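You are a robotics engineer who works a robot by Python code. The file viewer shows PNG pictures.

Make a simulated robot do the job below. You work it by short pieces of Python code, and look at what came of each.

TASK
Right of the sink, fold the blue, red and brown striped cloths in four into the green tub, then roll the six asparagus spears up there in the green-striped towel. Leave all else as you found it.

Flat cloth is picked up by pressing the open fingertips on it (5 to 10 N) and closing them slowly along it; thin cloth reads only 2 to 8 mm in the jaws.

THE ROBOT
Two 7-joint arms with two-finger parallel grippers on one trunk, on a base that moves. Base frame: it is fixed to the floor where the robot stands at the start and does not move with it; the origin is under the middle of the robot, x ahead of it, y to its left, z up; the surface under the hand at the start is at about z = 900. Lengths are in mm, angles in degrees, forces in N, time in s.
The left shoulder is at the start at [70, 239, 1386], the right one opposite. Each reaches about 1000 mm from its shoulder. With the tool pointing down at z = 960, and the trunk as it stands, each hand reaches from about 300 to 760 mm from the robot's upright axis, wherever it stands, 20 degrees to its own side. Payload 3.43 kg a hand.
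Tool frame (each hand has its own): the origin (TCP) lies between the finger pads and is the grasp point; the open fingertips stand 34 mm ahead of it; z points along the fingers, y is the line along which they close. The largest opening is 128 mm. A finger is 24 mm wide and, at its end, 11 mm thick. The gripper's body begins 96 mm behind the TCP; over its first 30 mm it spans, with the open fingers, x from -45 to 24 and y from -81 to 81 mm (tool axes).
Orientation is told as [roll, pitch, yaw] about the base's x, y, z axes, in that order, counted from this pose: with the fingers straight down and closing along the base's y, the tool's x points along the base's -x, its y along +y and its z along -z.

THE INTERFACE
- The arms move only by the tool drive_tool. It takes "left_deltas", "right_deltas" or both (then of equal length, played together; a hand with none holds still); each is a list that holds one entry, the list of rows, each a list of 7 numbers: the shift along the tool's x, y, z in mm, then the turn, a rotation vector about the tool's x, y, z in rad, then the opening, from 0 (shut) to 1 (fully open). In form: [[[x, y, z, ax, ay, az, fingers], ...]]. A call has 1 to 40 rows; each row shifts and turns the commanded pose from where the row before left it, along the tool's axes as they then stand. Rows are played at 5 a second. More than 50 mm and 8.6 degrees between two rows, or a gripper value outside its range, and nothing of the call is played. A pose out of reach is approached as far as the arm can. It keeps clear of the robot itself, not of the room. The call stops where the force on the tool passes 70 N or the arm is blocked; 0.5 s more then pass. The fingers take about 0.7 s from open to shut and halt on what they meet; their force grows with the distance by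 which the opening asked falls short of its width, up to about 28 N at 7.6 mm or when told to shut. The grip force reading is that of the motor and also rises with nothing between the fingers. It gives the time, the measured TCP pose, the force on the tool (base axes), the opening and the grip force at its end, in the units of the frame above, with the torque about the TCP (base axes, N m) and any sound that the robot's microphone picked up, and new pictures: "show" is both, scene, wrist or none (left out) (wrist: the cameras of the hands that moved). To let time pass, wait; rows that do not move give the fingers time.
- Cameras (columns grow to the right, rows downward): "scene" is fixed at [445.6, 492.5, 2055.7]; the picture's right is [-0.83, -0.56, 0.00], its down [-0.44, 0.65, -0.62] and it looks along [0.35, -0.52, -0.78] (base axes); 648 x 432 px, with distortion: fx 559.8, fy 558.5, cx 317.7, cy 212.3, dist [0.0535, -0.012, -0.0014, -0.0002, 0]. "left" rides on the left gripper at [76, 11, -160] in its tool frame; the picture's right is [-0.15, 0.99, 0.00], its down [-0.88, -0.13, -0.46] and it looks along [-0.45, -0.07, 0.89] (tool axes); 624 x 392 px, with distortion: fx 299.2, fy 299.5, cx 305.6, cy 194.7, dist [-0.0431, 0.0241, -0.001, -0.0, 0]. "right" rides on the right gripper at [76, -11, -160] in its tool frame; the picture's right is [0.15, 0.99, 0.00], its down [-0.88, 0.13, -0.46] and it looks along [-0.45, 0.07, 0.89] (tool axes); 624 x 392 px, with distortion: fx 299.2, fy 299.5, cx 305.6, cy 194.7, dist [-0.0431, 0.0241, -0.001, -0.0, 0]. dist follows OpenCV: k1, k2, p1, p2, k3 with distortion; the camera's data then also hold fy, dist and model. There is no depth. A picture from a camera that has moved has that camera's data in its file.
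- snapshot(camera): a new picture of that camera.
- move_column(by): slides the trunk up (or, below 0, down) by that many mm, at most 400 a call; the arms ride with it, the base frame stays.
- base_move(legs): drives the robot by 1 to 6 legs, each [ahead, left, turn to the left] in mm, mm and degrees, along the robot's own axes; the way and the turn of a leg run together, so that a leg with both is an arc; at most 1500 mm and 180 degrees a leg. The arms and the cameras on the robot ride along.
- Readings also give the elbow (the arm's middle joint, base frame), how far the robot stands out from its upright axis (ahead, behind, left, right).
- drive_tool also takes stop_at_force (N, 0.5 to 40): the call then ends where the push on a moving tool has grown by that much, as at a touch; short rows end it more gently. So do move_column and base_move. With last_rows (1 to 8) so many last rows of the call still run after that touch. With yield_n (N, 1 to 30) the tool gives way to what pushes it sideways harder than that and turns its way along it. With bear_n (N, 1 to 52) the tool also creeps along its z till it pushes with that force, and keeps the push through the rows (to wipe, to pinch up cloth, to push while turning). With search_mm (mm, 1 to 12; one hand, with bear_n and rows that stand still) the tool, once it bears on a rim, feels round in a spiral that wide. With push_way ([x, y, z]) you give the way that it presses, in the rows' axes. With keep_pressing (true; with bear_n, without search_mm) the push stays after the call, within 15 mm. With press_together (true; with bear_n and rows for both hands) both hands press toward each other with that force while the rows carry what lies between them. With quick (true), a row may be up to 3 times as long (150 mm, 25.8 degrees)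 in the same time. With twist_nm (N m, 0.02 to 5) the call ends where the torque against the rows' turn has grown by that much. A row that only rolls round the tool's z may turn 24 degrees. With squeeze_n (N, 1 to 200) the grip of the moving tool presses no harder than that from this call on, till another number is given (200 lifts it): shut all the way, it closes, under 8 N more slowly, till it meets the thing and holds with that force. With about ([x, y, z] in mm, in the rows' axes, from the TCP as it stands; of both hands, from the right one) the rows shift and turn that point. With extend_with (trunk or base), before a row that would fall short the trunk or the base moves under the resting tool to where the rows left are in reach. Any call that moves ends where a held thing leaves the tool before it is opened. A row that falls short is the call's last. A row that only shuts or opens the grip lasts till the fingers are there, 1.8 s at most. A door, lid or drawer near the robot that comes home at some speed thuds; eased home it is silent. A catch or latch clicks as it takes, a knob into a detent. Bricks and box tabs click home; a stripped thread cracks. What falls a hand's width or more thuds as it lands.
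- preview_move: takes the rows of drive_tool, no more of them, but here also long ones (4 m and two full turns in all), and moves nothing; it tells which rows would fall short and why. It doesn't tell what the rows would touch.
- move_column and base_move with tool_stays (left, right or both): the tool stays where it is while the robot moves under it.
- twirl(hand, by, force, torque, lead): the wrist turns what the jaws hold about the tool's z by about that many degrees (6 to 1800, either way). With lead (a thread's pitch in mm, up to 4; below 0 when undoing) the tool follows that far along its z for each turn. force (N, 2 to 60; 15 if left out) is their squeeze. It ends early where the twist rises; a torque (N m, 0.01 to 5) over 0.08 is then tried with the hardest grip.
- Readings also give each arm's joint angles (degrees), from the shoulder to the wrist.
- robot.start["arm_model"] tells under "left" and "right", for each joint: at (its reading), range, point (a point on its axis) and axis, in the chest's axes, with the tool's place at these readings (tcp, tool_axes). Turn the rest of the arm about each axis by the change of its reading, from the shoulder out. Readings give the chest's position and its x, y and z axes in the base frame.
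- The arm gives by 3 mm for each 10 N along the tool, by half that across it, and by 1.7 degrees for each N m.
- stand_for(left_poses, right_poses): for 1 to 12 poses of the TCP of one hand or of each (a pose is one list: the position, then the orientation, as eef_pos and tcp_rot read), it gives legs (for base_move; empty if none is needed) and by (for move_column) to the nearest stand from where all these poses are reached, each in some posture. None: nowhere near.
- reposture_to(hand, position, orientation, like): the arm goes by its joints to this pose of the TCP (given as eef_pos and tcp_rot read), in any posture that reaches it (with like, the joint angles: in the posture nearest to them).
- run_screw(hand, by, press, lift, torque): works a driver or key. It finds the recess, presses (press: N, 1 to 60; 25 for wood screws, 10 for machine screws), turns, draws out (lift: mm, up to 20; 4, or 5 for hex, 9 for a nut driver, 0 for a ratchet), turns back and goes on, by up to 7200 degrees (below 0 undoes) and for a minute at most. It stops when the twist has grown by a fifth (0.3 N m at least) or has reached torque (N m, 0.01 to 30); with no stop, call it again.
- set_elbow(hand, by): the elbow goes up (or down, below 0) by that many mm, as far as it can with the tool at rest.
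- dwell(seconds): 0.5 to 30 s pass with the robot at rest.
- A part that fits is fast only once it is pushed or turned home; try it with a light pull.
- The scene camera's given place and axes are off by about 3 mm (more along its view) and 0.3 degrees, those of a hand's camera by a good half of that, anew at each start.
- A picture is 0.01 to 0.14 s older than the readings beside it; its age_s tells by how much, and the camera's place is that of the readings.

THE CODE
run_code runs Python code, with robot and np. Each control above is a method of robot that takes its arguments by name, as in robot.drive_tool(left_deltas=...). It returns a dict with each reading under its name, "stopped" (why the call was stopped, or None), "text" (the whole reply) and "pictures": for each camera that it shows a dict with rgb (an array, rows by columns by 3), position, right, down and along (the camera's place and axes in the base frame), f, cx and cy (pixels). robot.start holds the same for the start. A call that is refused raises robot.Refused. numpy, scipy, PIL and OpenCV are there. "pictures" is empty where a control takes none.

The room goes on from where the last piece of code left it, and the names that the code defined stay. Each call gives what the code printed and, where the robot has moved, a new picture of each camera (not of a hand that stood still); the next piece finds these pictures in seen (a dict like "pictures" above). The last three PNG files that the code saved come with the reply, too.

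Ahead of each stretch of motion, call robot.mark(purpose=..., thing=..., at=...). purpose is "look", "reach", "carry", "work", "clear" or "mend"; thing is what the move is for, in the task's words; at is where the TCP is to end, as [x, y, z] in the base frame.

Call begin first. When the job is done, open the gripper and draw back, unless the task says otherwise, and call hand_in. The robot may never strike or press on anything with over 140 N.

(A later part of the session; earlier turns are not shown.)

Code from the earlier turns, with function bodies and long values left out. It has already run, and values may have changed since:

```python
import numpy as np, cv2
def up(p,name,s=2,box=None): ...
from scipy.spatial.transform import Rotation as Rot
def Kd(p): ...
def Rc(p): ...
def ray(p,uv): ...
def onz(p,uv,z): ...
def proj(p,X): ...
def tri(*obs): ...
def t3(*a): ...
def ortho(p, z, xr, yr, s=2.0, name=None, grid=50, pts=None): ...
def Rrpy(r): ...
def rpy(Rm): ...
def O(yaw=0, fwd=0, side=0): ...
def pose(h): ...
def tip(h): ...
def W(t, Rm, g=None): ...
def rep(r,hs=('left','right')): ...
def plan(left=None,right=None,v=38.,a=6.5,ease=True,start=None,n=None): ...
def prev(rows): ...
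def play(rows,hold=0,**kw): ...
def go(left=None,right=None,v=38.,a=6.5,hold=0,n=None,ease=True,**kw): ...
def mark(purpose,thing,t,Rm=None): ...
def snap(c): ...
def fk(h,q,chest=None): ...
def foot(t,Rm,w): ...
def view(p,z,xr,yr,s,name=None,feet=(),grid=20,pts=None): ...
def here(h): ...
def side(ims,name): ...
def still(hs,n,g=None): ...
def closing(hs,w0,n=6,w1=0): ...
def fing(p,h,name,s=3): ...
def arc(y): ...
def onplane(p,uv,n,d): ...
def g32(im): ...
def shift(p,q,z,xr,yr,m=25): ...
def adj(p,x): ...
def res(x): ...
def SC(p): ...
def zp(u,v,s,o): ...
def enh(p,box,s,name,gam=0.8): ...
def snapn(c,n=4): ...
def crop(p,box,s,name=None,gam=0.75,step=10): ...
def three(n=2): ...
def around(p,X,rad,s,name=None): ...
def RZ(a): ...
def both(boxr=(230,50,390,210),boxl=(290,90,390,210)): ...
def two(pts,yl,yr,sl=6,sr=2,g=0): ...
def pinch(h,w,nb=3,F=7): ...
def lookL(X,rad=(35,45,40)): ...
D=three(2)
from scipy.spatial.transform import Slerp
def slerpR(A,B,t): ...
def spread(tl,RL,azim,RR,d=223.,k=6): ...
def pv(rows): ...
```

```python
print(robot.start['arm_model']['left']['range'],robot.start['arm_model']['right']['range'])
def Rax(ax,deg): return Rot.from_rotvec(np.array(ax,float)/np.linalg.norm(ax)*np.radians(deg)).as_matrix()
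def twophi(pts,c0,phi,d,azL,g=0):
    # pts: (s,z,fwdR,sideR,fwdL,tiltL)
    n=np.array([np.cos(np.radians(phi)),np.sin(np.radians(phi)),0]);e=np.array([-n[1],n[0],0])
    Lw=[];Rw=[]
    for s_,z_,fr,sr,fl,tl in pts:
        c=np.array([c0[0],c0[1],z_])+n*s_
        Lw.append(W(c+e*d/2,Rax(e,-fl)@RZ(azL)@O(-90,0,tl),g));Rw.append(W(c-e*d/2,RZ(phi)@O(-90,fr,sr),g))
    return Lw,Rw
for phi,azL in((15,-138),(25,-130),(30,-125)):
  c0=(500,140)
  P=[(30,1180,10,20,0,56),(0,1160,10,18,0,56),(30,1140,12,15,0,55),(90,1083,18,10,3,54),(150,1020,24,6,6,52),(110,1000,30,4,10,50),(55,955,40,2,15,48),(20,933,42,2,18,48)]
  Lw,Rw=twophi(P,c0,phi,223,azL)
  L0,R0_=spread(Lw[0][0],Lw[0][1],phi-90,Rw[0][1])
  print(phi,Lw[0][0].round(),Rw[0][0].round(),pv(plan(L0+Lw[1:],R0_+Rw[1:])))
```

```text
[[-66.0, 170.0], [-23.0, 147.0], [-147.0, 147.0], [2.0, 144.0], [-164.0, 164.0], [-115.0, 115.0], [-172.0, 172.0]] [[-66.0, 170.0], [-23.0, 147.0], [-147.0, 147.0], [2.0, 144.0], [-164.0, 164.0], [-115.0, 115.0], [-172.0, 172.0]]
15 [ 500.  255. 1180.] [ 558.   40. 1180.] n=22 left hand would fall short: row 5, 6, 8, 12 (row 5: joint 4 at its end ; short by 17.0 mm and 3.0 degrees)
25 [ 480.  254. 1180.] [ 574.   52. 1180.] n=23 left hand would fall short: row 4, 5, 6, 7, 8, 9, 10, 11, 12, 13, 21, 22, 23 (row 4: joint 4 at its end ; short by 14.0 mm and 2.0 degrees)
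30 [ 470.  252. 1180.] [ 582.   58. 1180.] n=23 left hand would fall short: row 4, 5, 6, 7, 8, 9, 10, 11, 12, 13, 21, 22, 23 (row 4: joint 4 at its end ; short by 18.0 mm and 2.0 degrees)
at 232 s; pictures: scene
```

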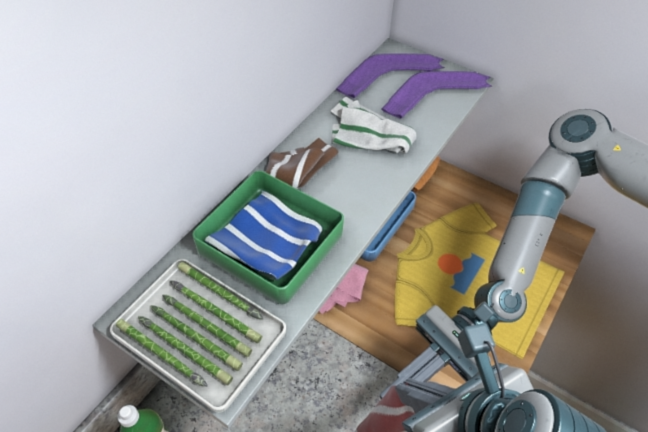

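```python
for phi,azL,c0 in((12,-140,(515,152)),(12,-145,(515,152)),(8,-145,(510,155)),(12,-142,(525,152))):
  P=[(30,1180,10,20,0,56),(5,1160,10,18,0,56),(30,1140,12,15,0,55),(90,1083,18,10,3,54),(150,1020,24,6,6,52),(110,1000,30,4,10,50),(55,955,40,2,15,48),(20,933,42,2,18,48)]
  Lw,Rw=twophi(P,c0,phi,223,azL)
  L0,R0_=spread(Lw[0][0],Lw[0][1],phi-90,Rw[0][1])
  print(phi,azL,Lw[0][0].round(),Rw[0][0].round(),pv(plan(L0+Lw[1:],R0_+Rw[1:])))
```

```text
12 -140 [ 521.  267. 1180.] [ 568.   49. 1180.] n=22 left hand would fall short: row 11 (row 11: joint 3, 7 at its end ; short by 20.0 mm and 2.0 degrees)
12 -145 [ 521.  267. 1180.] [ 568.   49. 1180.] n=22 left hand would fall short: row 9, 10 (row 9: joint 7 at its end ; short by 7.0 mm and 2.0 degrees)
8 -145 [ 524.  270. 1180.] [ 555.   49. 1180.] n=22 left hand would fall short: row 9, 10 (row 9: joint 3, 7 at its end ; short by 8.0 mm and 2.0 degrees)
12 -142 [ 531.  267. 1180.] [ 578.   49. 1180.] n=22 left hand would fall short: row 10 (row 10: joint 7 at its end ; short by 17.0 mm and 4.0 degrees)
at 232 s; pictures: scene
```

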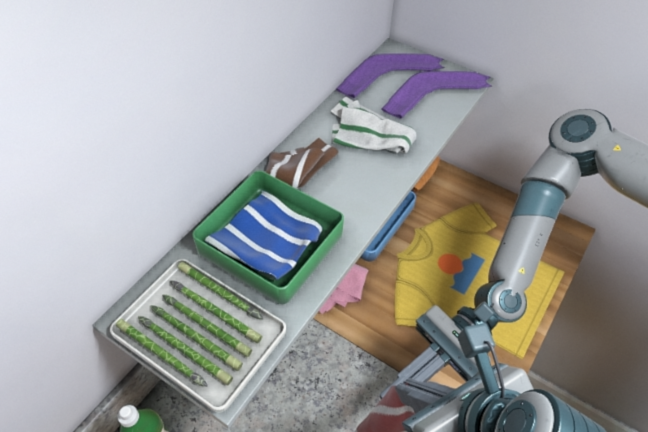

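```python
phi,azL,c0=13,-135,(522,152)
P=[(35,1182,10,20,0,54),(10,1160,10,18,0,54),(30,1140,12,15,0,54),(90,1083,18,10,5,54),(145,1020,24,6,10,52),(110,1000,30,4,14,50),(55,955,40,2,20,48),(20,933,42,2,22,48)]
Lw,Rw=twophi(P,c0,phi,223,azL)
L0,R0_=spread(Lw[0][0],Lw[0][1],phi-90,Rw[0][1])
t=pv(plan(L0+Lw[1:],R0_+Rw[1:]));print(t)
rows=plan(L0,R0_,v=34);t=pv(rows);print(t)
if 'every row' in t:
    mark('work','red striped cloth',Rw[0][0],Rw[0][1])
    r=play(rows,hold=2)
    D=three(2)
    side([crop(D['scene'],(250,230,560,432),3,step=50)],'a.png')
    side([crop(D['left'],(0,0,624,392),1.4,step=50),crop(D['right'],(0,0,624,392),1.4,step=50)],'b.png')
```

```text
n=22 every row is in reach
n=12 every row is in reach
t 234.9 stopped: None
  left tip [ 530.7  268.6 1182.1] rpy [0.2, 54.7, 135.0] F [3.2, -5.1, -2.0] w 1.8 gf 28.2 q [101, 85, -111, 136, 71, -28, -166] elb [140.0, 663.0, 1391.0]
  right tip [ 580.3   52.6 1182.6] rpy [10.1, 20.0, -76.8] F [-0.8, 2.9, -1.6] w 2.1 gf 16.3 q [133, 4, -144, 106, -25, 22, -58] elb [401.0, -248.0, 1664.0]
  | left_mean force: [3.51, -5.07, -2.08]
  | right_mean force: [-0.65, 3.18, -1.19]
  | left joints allow a turn about the tool's z of: [0.0, -340.0]
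  | right joints allow a turn about the tool's z of: [230.0, -150.0]
at 236 s; pictures: scene, right, left, a.png, b.png
```

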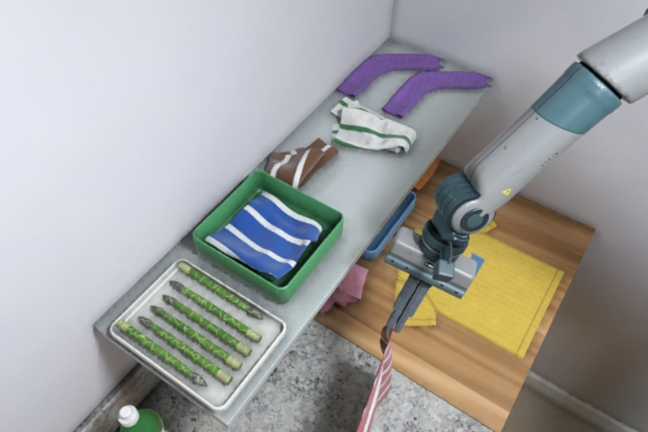

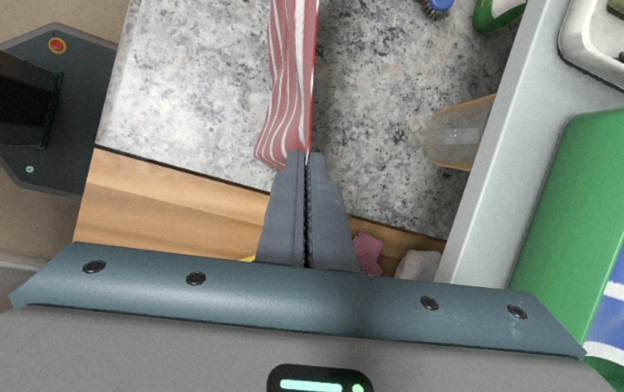

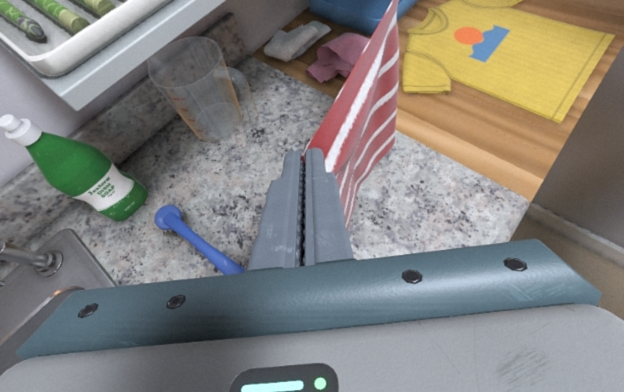

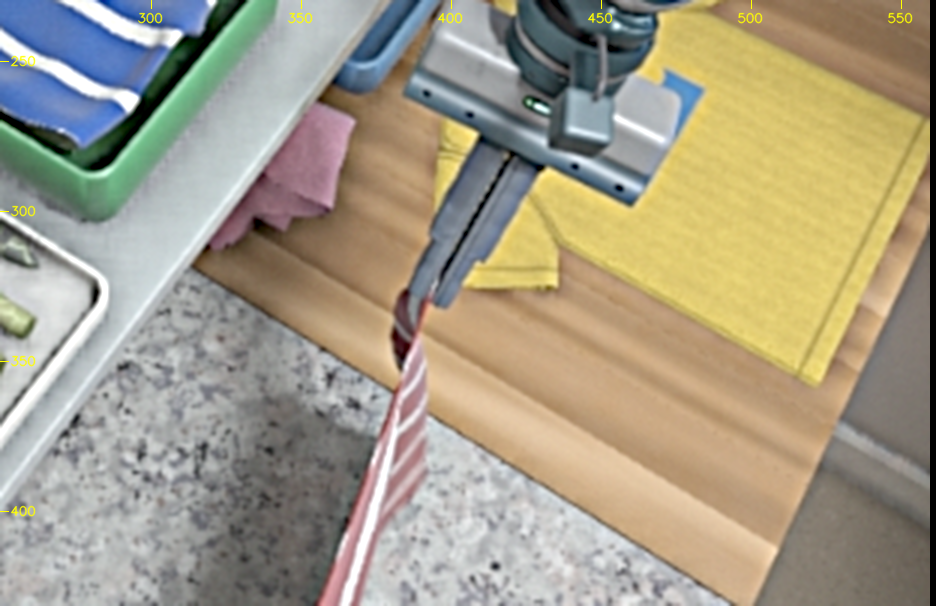

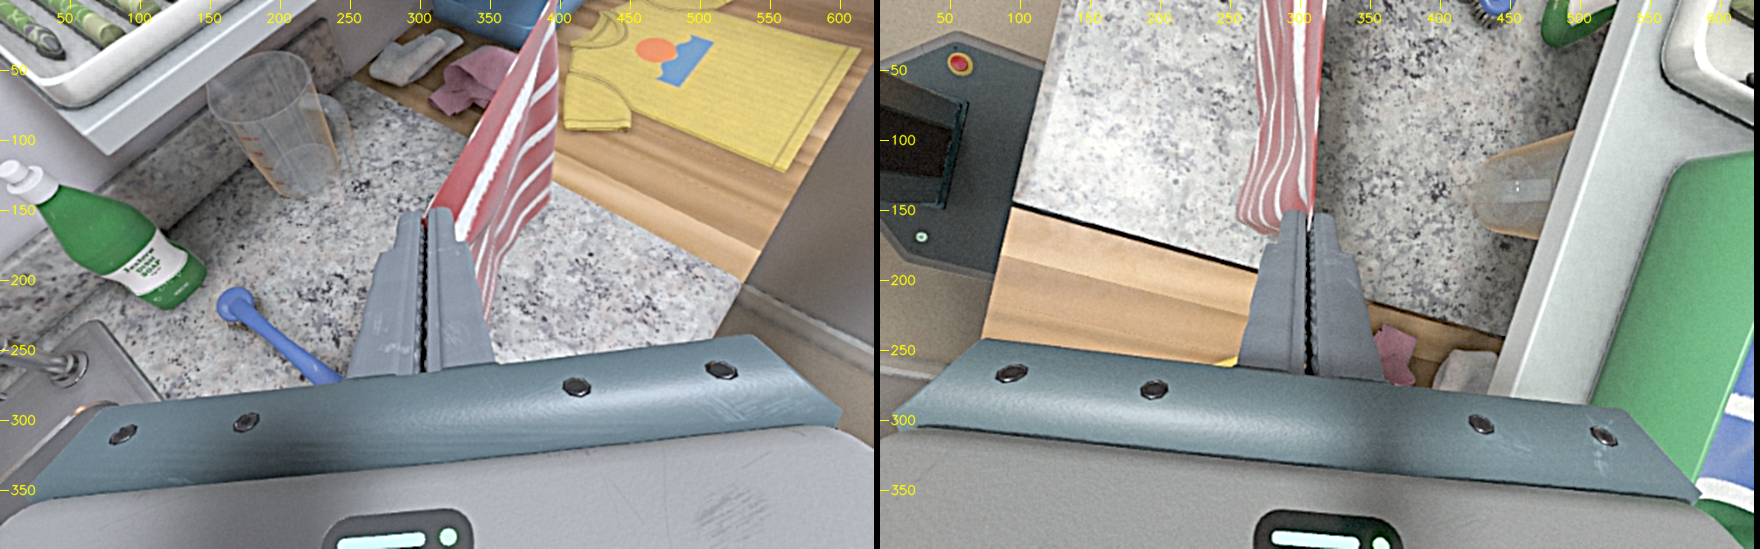

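```python
for s0,tl in((-15,50),(-15,46),(-5,50),(-5,46)):
    P=[(s0,1174,12,18,0,tl),(s0+28,1148,15,15,0,tl),(s0+85,1088,24,10,5,50),(s0+138,1022,33,6,10,50),(s0+102,1000,36,4,14,50),(s0+52,955,40,2,20,48)]
    Lw,Rw=twophi(P,c0,phi,221,azL)
    print(s0,tl,pv(plan(Lw,Rw,v=30)))
```

```text
-15 50 n=14 every row is in reach
-15 46 n=14 every row is in reach
-5 50 n=14 every row is in reach
-5 46 n=14 every row is in reach
at 237 s; pictures: scene
```

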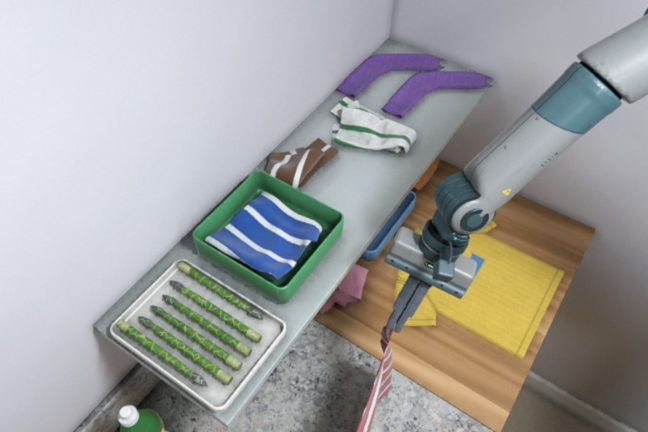

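```python
s0,tl=-25,50
P=[(s0,1174,12,18,0,tl),(s0+28,1148,15,15,0,tl),(s0+85,1088,24,10,5,50),(s0+142,1022,31,6,10,50),(s0+106,1000,35,4,14,50),(s0+66,965,40,2,20,48)]
Lw,Rw=twophi(P,c0,phi,221,azL)
rows=plan(Lw,Rw,v=26);t=pv(rows);print(t)
if 'every row' in t:
    mark('work','red striped cloth',Rw[-1][0],Rw[-1][1])
    r=play(rows,hold=1)
    D=three(2)
    ims=[view(D[c],916,(420,720),(-30,330),1.7) for c in('scene','left','right')]
    side(ims,'a.png')
    side([crop(D['left'],(0,0,624,392),1.4,step=50),crop(D['right'],(0,0,624,392),1.4,step=50)],'b.png')
```

```text
n=16 left hand would fall short: row 3 (row 3: joint 4 at its end ; short by 10.0 mm and 1.0 degrees)
at 237 s; pictures: scene
```

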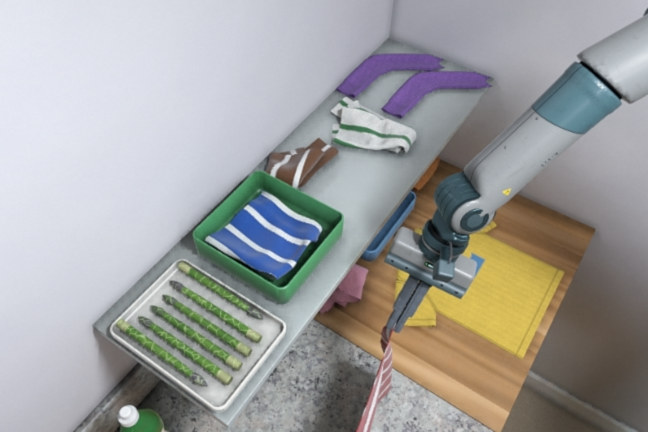

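```python
s0,tl=-18,46
P=[(s0,1174,12,18,0,tl),(s0+28,1148,15,15,0,tl),(s0+85,1088,24,10,5,50),(s0+140,1022,32,6,10,50),(s0+104,1000,35,4,14,50),(s0+64,965,40,2,20,48)]
Lw,Rw=twophi(P,c0,phi,221,azL)
rows=plan(Lw,Rw,v=26);t=pv(rows);print(t)
def look3(z,xr,yr,s,cams=('scene','left','right'),n=2):
    global D
    D=three(n)
    side([view(D[c],z,xr,yr,s) for c in cams],'a.png')
    side([crop(D['left'],(0,0,624,392),1.4,step=50),crop(D['right'],(0,0,624,392),1.4,step=50)],'b.png')
if 'every row' in t:
    mark('work','red striped cloth',Rw[-1][0],Rw[-1][1])
    r=play(rows,hold=1)
    look3(916,(420,720),(-30,330),1.7)
```

```text
n=16 every row is in reach
t 240.4 stopped: None
  left tip [539.6 271.5 964.2] rpy [-30.2, 54.7, 110.8] F [3.7, -5.1, -2.4] w 1.8 gf 28.4 q [34, 72, -79, 123, -22, -22, -116] elb [164.0, 638.0, 1262.0]
  right tip [593.4  55.4 965.1] rpy [40.1, 1.9, -77.1] F [-1.7, 4.9, -0.5] w 2.1 gf 16.1 q [92, 4, -130, 113, -150, 67, 35] elb [500.0, -244.0, 1385.0]
  | left joints allow a turn about the tool's z of: [90.0, -360.0]
  | right joints allow a turn about the tool's z of: [180.0, -230.0]
at 240 s; pictures: scene, right, left, a.png, b.png
```

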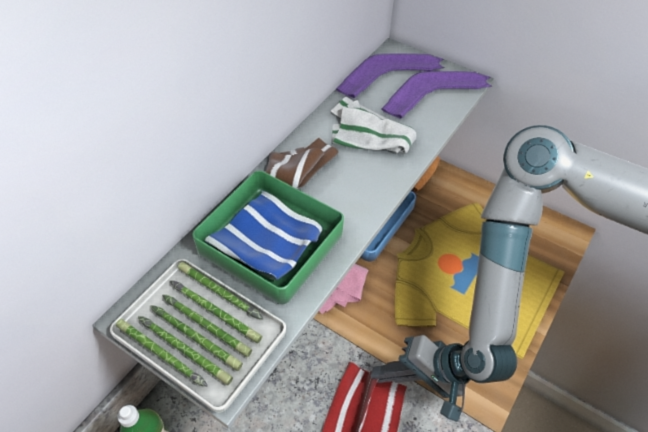

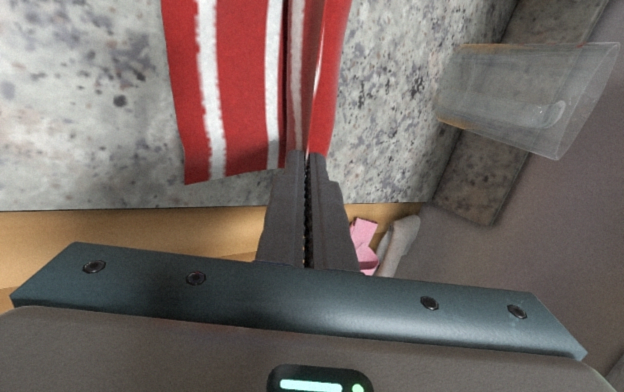

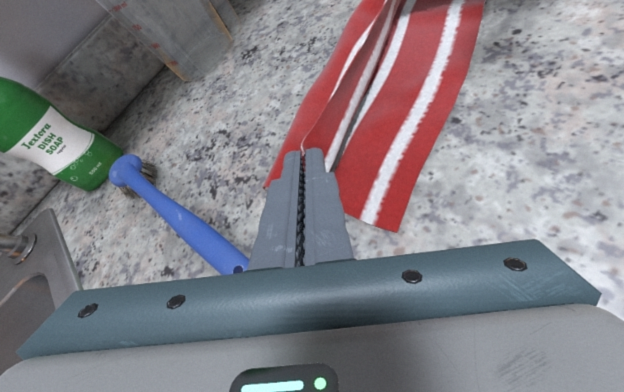

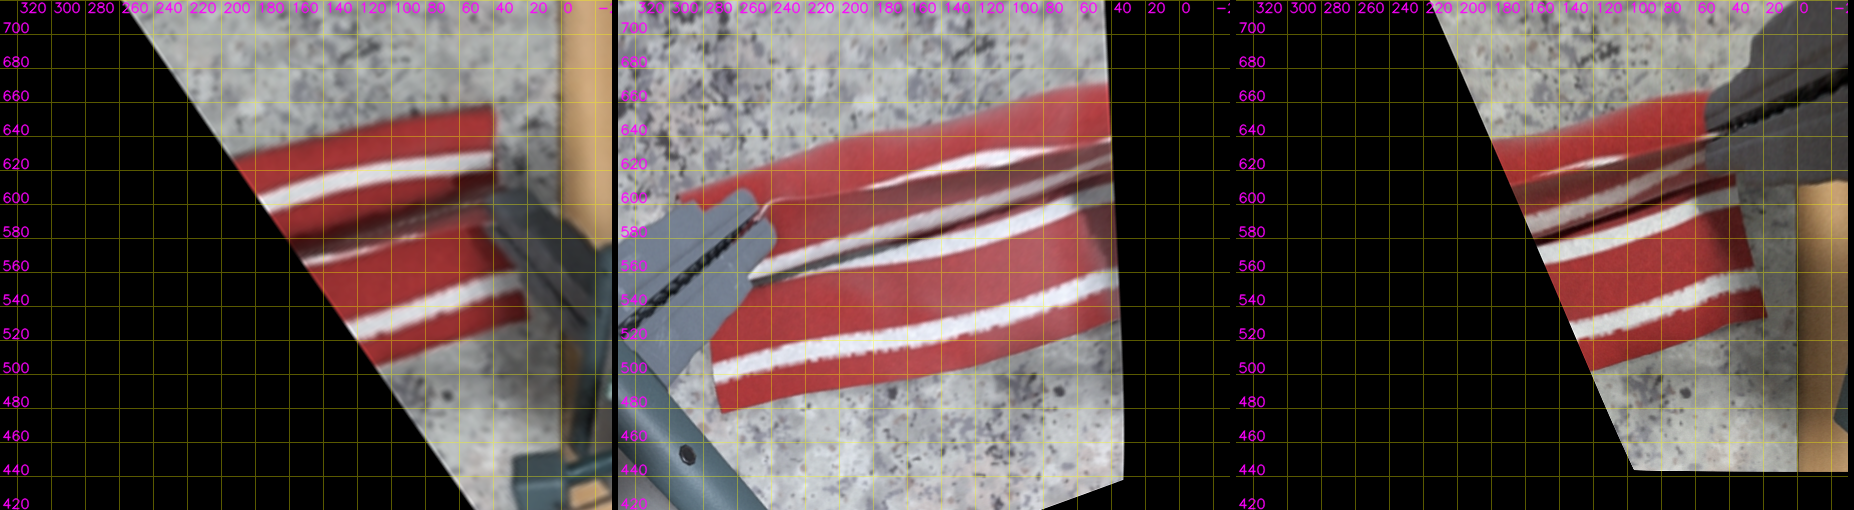

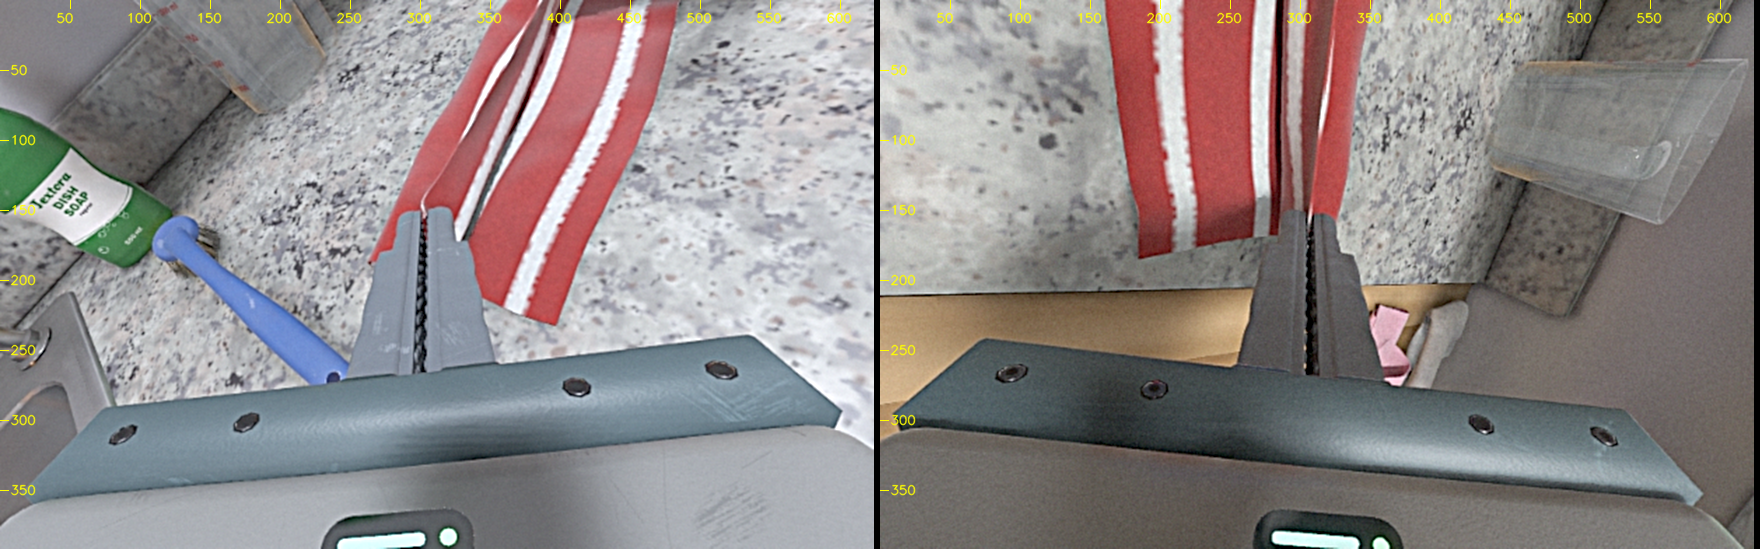

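```python
def lowpts(t,Rm,w=2):
    tcp=np.array(t,float)-Rm[:,2]*34
    B=np.array([[x,y,z] for x in(-45,24) for y in(-81,81) for z in(-126,-96)])
    Fg=np.array([[x,y,34] for x in(-12,12) for y in(-w/2-11,w/2+11)])
    Bw=tcp+B@Rm.T;Fw=tcp+Fg@Rm.T
    return Bw[np.argsort(Bw[:,2])[:2]].round(),Fw[np.argmin(Fw[:,2])].round()
RLn=pose('left')[1]
ideal=RZ(13)@O(0,0,-45)
print(np.degrees(Rot.from_matrix(RLn.T@ideal).as_rotvec()).round())
RLe=slerpR(RLn,RZ(13)@O(0,10,-38),0.5)
print(RLe.round(2),lowpts((493,252,930),RLe,16))
RRe=RZ(13)@O(-90,42,2);print(lowpts((549,38,928),RRe,16))
Lw=[W((515,260,946),slerpR(RLn,RLe,.55),0),W((492,252,931),RLe,0)];Rw=[W((570,46,945),RZ(13)@O(-90,41,2),0),W((547.5,39,929),RRe,0)]
print(pv(plan(Lw,Rw,v=18)))
```

```text
[-35.  22.  94.]
[[-0.49 -0.71  0.5 ]
 [-0.77  0.08 -0.63]
 [ 0.41 -0.69 -0.59]] (array([[392., 375., 932.],
       [377., 394., 950.]]), array([485., 263., 912.]))
(array([[416., -40., 969.],
       [401.,  27., 971.]]), array([538.,  24., 915.]))
n=10 every row is in reach
at 240 s; pictures: scene
```

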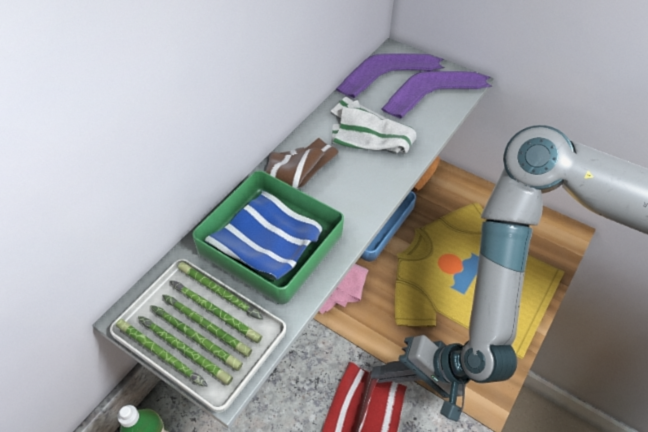

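```python
RLe=RZ(-145)@O(-90,0,38)@Rot.from_euler('z',42,degrees=True).as_matrix()
print(lowpts((492,252,932),RLe,14))
Lw=[W((515,260,948),slerpR(RLn,RLe,.55),0),W((492,252,932),RLe,0)];Rw=[W((570,46.5,946),RZ(13)@O(-90,41,2),0),W((547.5,39,930),RRe,0)]
rows=plan(Lw,Rw,v=16);t=pv(rows);print(t)
if 'every row' in t:
    mark('work','red striped cloth',Rw[-1][0],Rw[-1][1])
    r=play(rows,hold=1)
    look3(916,(420,720),(-30,330),1.7)
```

```text
(array([[ 382.,  357.,  980.],
       [ 371.,  372., 1004.]]), array([478., 262., 919.]))
n=9 every row is in reach
t 242.9 stopped: None
  left tip [493.1 253.  932.9] rpy [-27.6, 27.3, 76.6] F [2.9, -3.8, -1.2] w 1.8 gf 28.4 q [95, 62, -143, 123, 19, -16, -169] elb [289.0, 609.0, 1381.0]
  right tip [546.7  39.3 930.3] rpy [41.9, 2.5, -77.0] F [-1.2, 4.2, -0.2] w 2.1 gf 16.0 q [86, 4, -134, 118, -159, 76, 41] elb [497.0, -247.0, 1340.0]
  | left joints allow a turn about the tool's z of: [10.0, -360.0]
  | right joints allow a turn about the tool's z of: [150.0, -230.0]
at 243 s; pictures: scene, right, left, a.png, b.png
```

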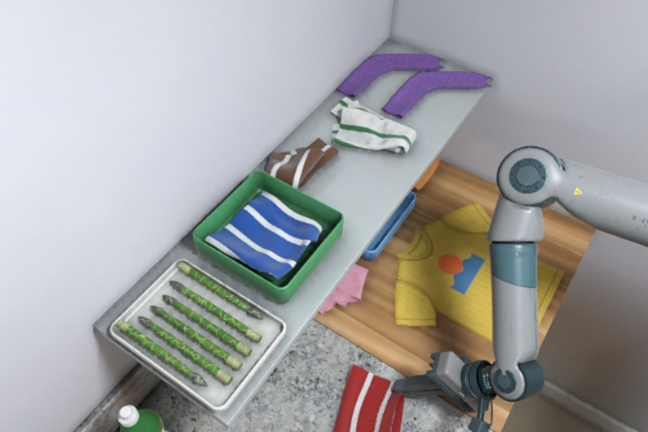

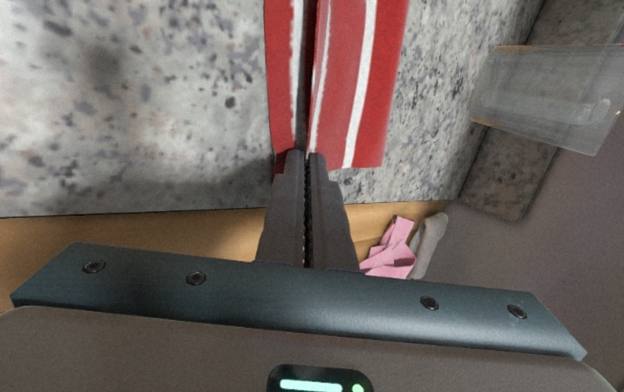

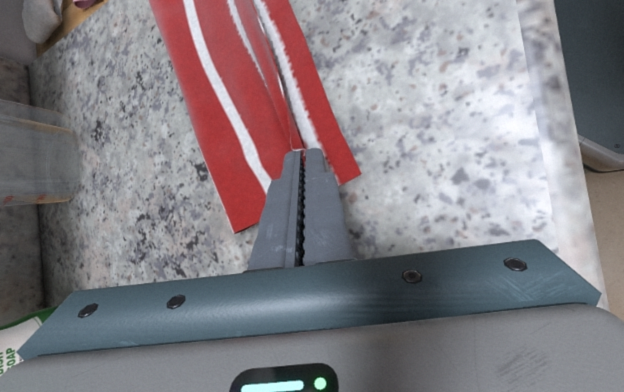

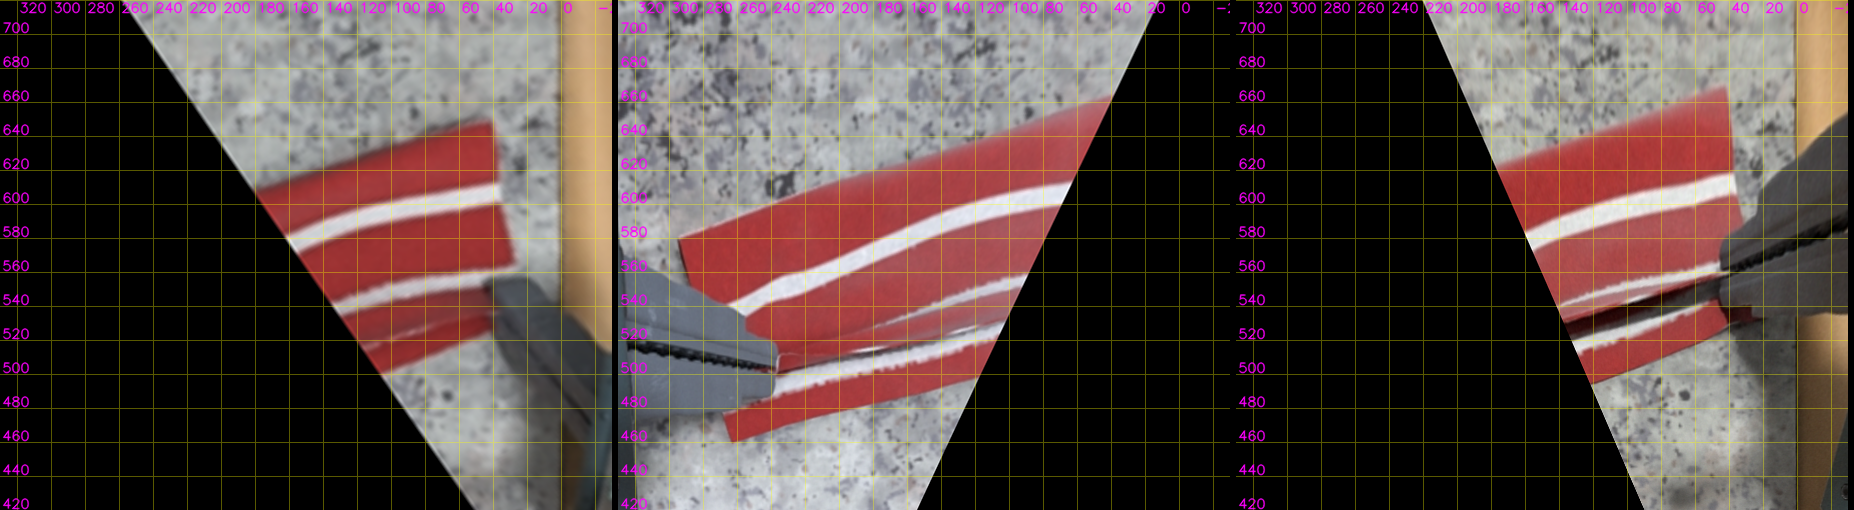

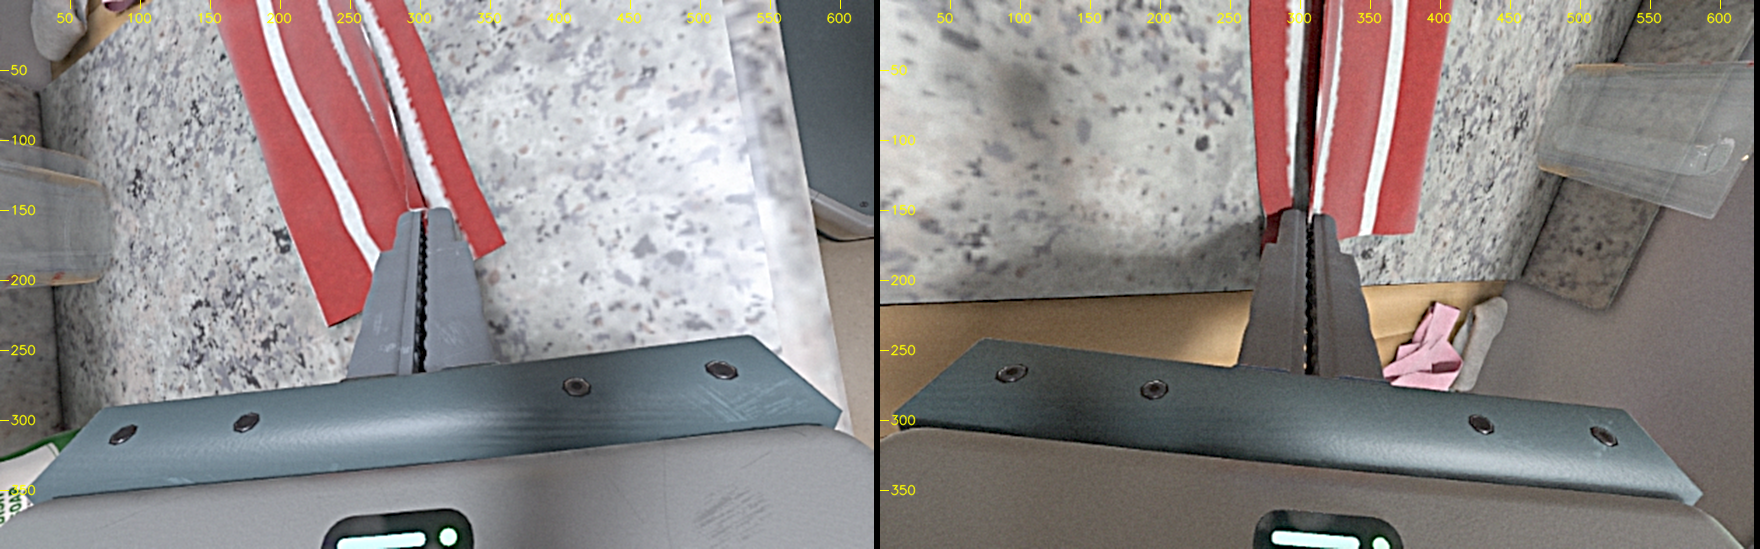

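```python
n_=np.array([.975,.222,0]);e_=np.array([-.222,.975,0])
tl0=tip('left');tr0=tip('right');RLc=pose('left')[1];RRc=pose('right')[1]
Lw=[W(tl0-n_*4,RLc,15),W(tl0-n_*34+[0,0,1],RLc,15),W(tl0-n_*52+e_*6+[0,0,30],RLc,15),W((445,275,1020),RZ(-110)@O(-90,0,20),20),W((455,300,1075),RZ(-50)@O(-90,5,5),24),W((460,320,1100),O(-90,10,-10),24)]
Rw=[W(tr0-n_*3,RRc,15),W(tr0-n_*26+[0,0,1],RRc,15),W(tr0-n_*42+[0,0,28],RRc,15),W((515,60,995),RZ(13)@O(-70,30,0),30),W((530,105,1010),RZ(13)@O(-35,15,0),44),W((545,140,1000),O(14,3,0),44)]
rows0=plan(Lw[:1],Rw[:1],n=3,ease=False)
st={h:(w[0][0],w[0][1],w[0][2]) for h,w in(('left',Lw),('right',Rw))}
rows1=plan(Lw[1:],Rw[1:],v=[12,20,38,38,38],a=8,start=st)
rows={h:rows0[h]+rows1[h] for h in rows0}
t=pv(rows);print(t)
```

```text
n=40 every row is in reach
at 243 s; pictures: scene
```

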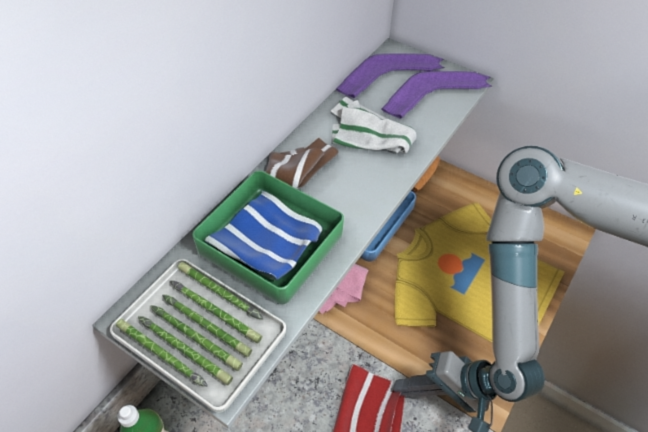

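```python
mark('clear','red striped cloth',Rw[-1][0],Rw[-1][1])
r=play(rows,hold=0)
look3(917,(420,720),(-30,330),1.7)
```

```text
t 251.5 stopped: None
  left tip [ 460.9  318.6 1100. ] rpy [9.9, -9.7, -89.6] F [0.6, -0.5, -0.9] w 23.9 gf 0.0 q [98, 73, -104, 136, 82, -71, -26] elb [224.0, 640.0, 1403.0]
  right tip [545.4 138.2 998.8] rpy [-1.4, -2.7, 14.1] F [-0.1, 0.3, -0.2] w 42.9 gf 0.1 q [100, -8, -122, 87, -80, 58, -104] elb [486.0, -149.0, 1445.0]
  | left joints allow a turn about the tool's z of: [140.0, -200.0]
  | right joints allow a turn about the tool's z of: [210.0, -60.0]
at 251 s; pictures: scene, right, left, a.png, b.png
```

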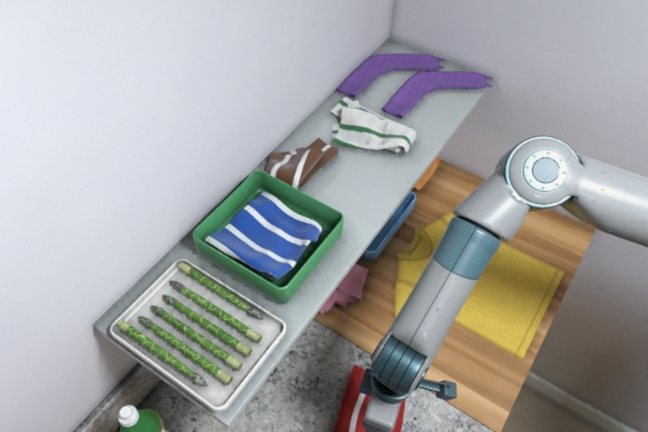

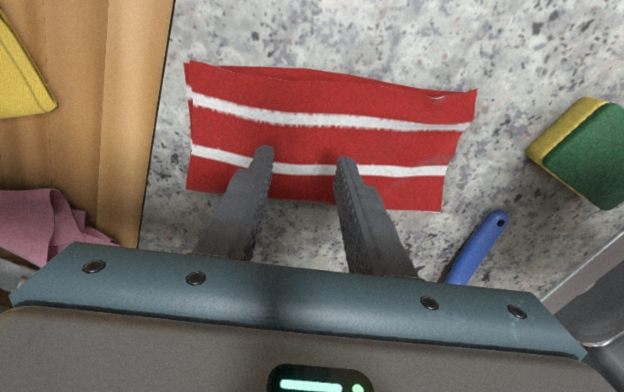

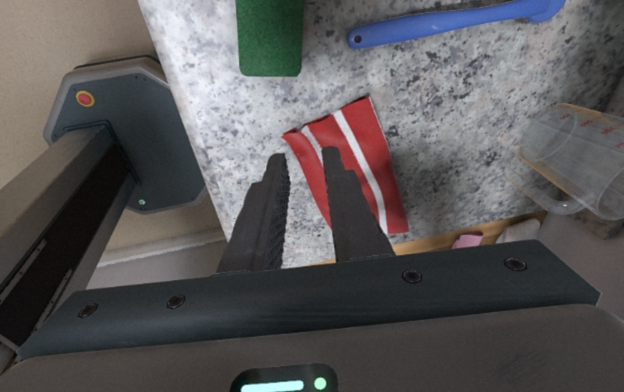

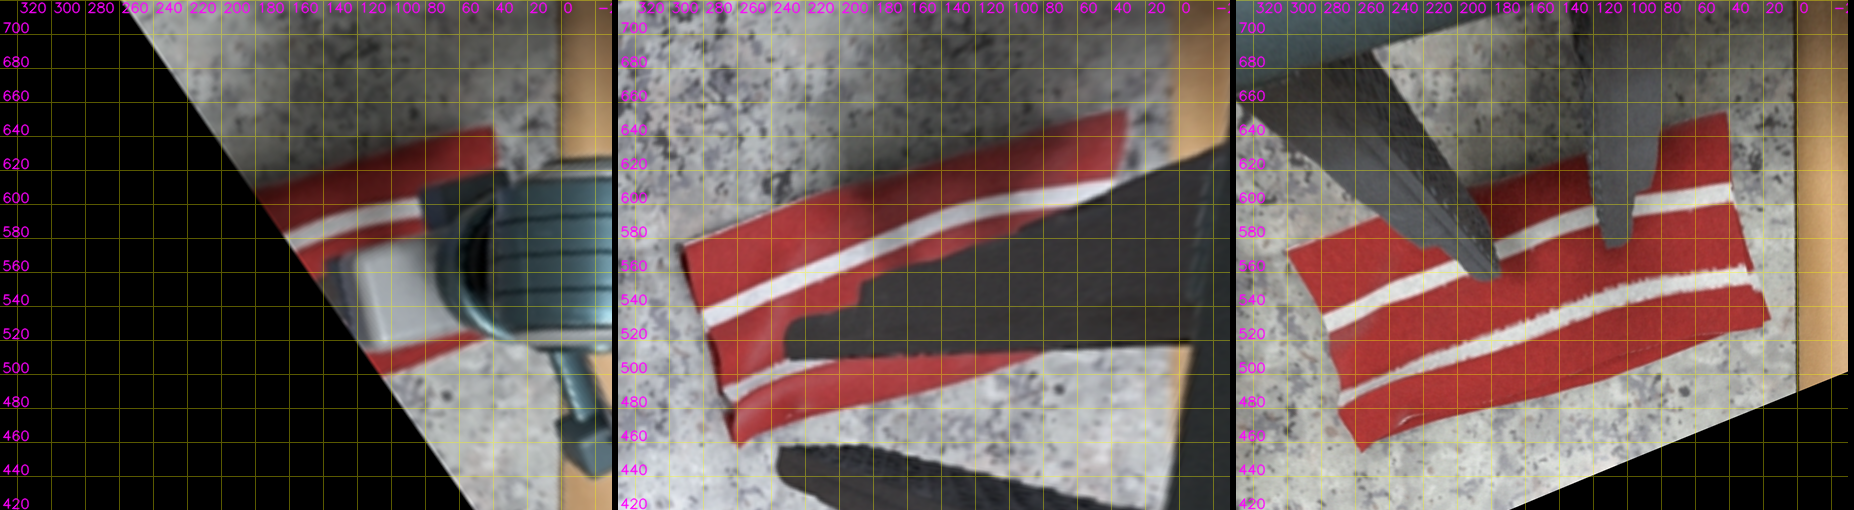

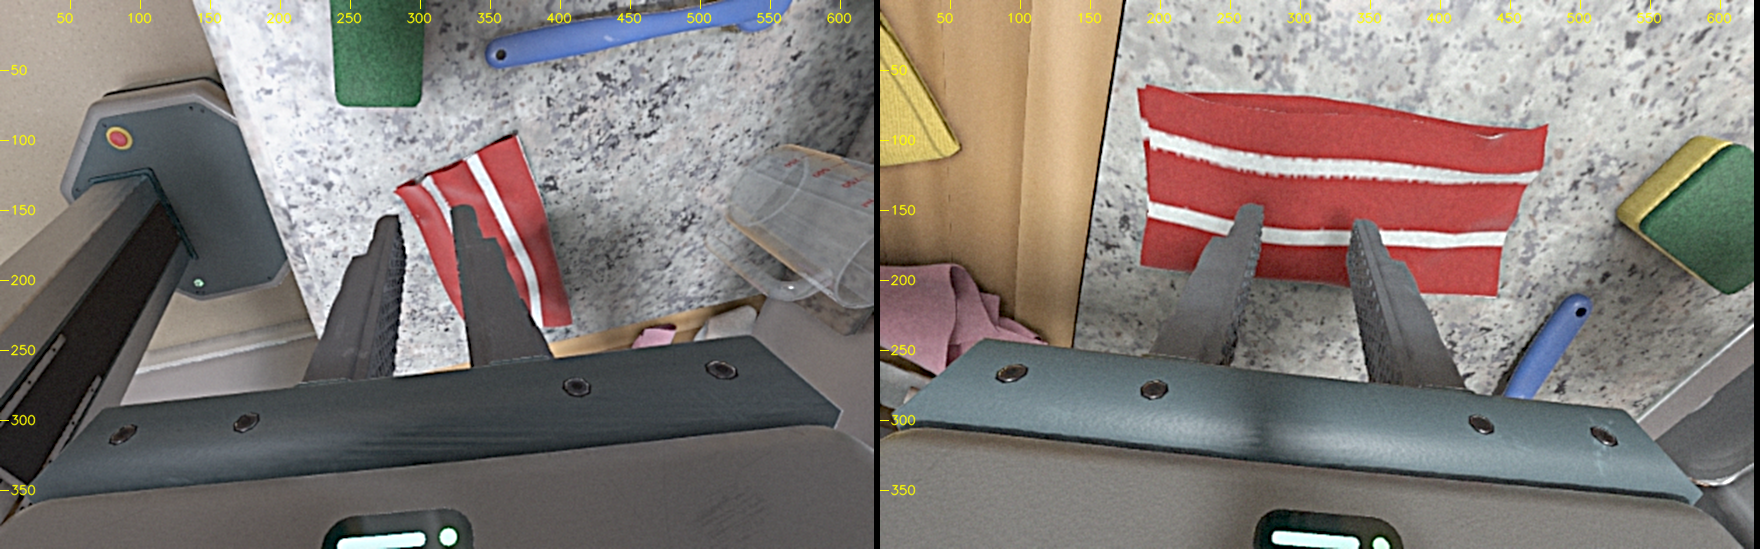

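```python
Rp=O(17,0,0);tp=np.array([556,153,919.5])
mark('reach','red striped cloth',tp,Rp)
r=go(right=[W((554,151,945),Rp,46),W(tp,Rp,46)],v=[30,16])
z6=[0]*6
r=play({'right':[z6+[46/128]]*3+[z6+[g/128] for g in(38,30,22,14,0,0,0)]},bear_n=8)
look3(917,(420,720),(-30,330),1.7)
```

```text
t 253.0 stopped: None
  right tip [555.6 154.3 919.2] rpy [0.0, -0.2, 16.7] F [-0.3, 0.2, 0.0] w 46.0 gf 0.2 q [88, -10, -122, 75, -83, 59, -113] elb [486.0, -135.0, 1360.0]
  | right joints allow a turn about the tool's z of: [300.0, -50.0]
t 256.2 stopped: None
  right tip [556.1 154.6 916.2] rpy [0.4, -0.2, 16.7] F [0.2, -0.3, 8.5] w 8.6 gf 28.2 q [88, -10, -122, 74, -83, 59, -113] elb [486.0, -136.0, 1356.0]
  | left_mean force: [0.56, 0.22, -0.55]
  | right_mean force: [-0.07, -0.6, 7.15]
  | right joints allow a turn about the tool's z of: [290.0, -50.0]
at 256 s; pictures: scene, right, a.png, b.png
```

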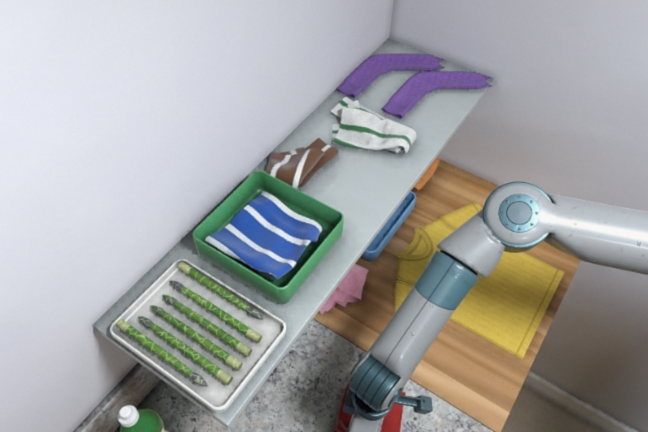

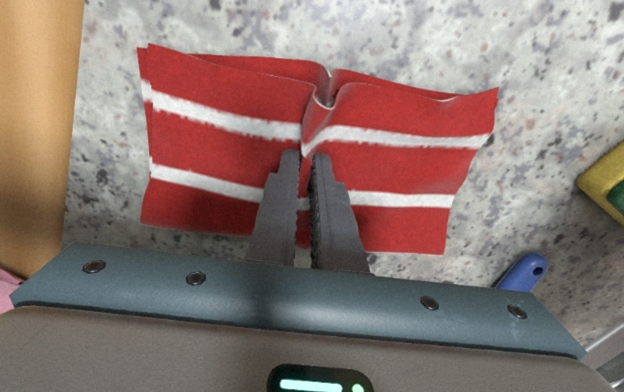

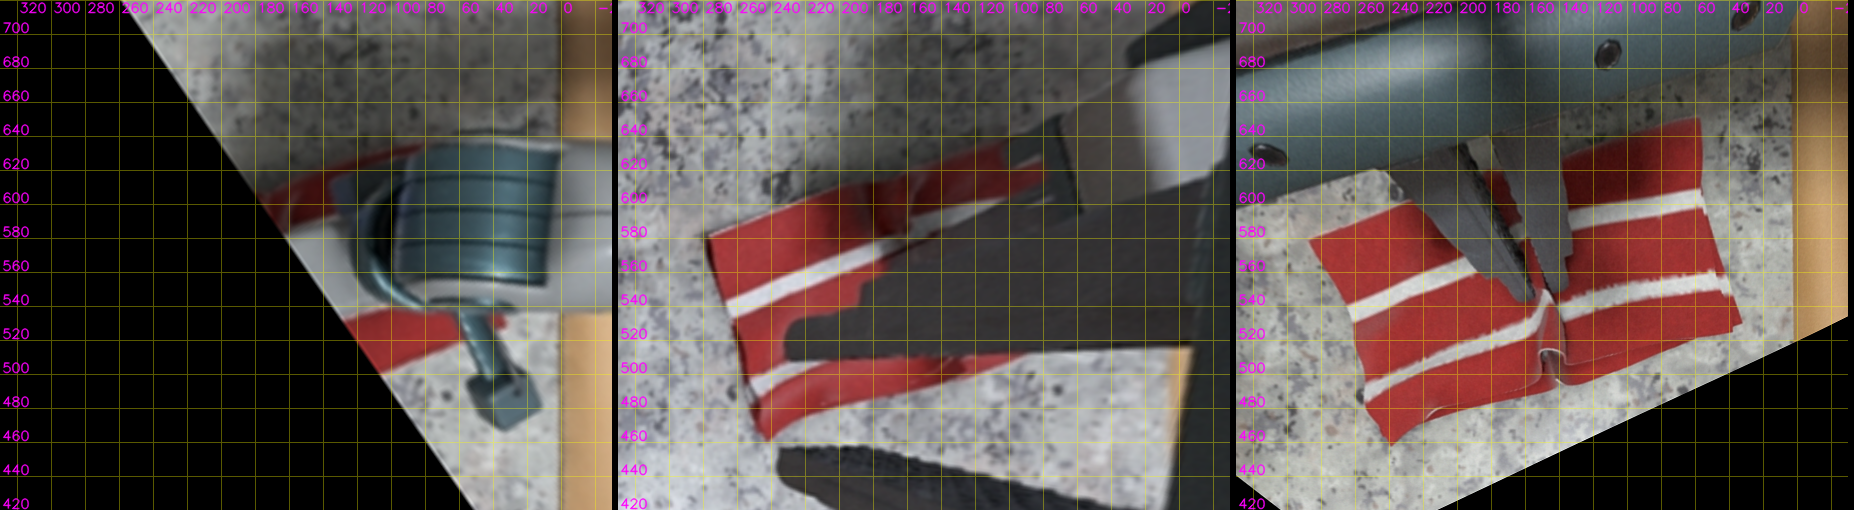

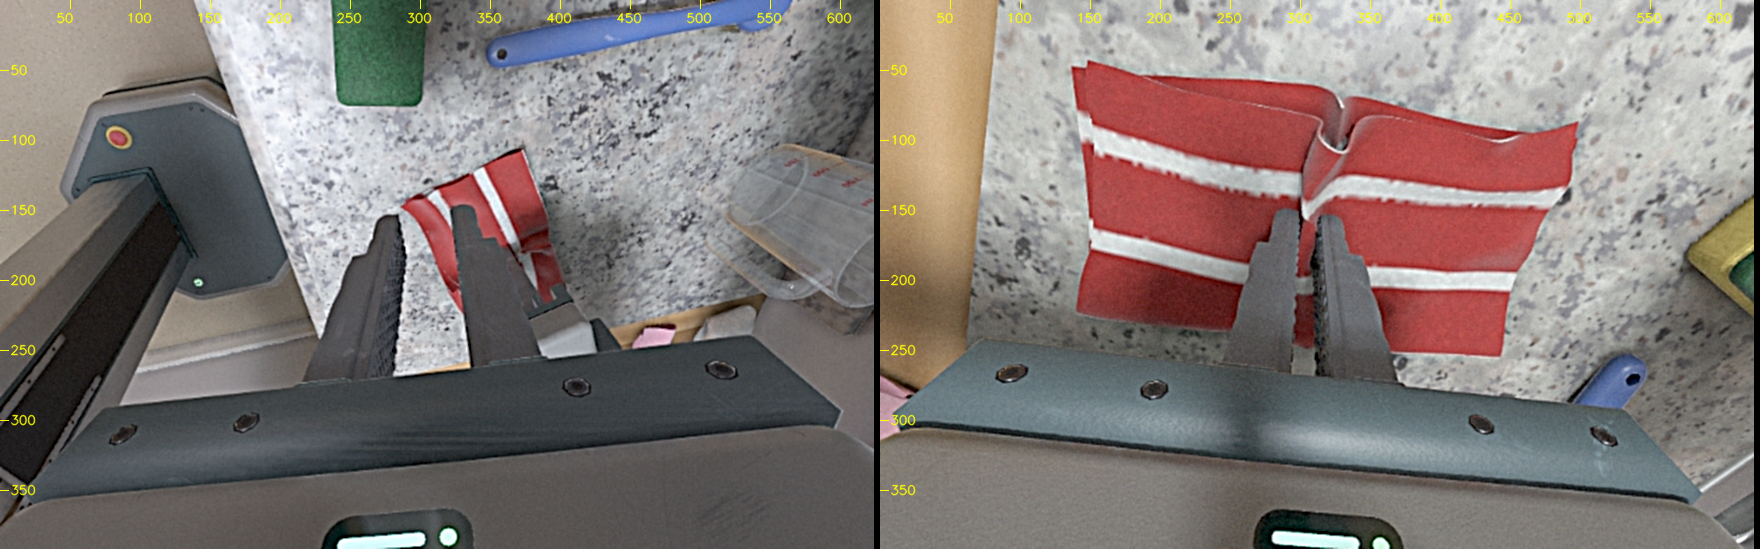

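```python
mark('carry','red striped cloth',(556,152,985),Rp)
t0=tip('right')
r=go(right=[W(t0+[0,0,5],Rp,0),W(t0+[0,0,25],Rp,0),W((556,152,985),Rp,0)],v=[2.5,10,20],ease=False)
D=three(2)
side([crop(D['left'],(200,50,520,330),2.5,step=50),crop(D['right'],(100,20,520,300),2.5,step=50)],'b.png')
```

```text
t 258.1 stopped: None
  right tip [554.7 151.5 982. ] rpy [-0.3, 0.2, 17.2] F [0.9, 0.2, -1.4] w 8.3 gf 27.8 q [94, -8, -118, 79, -80, 63, -113] elb [490.0, -148.0, 1402.0]
  | right joints allow a turn about the tool's z of: [260.0, -60.0]
at 258 s; pictures: scene, right, b.png
```

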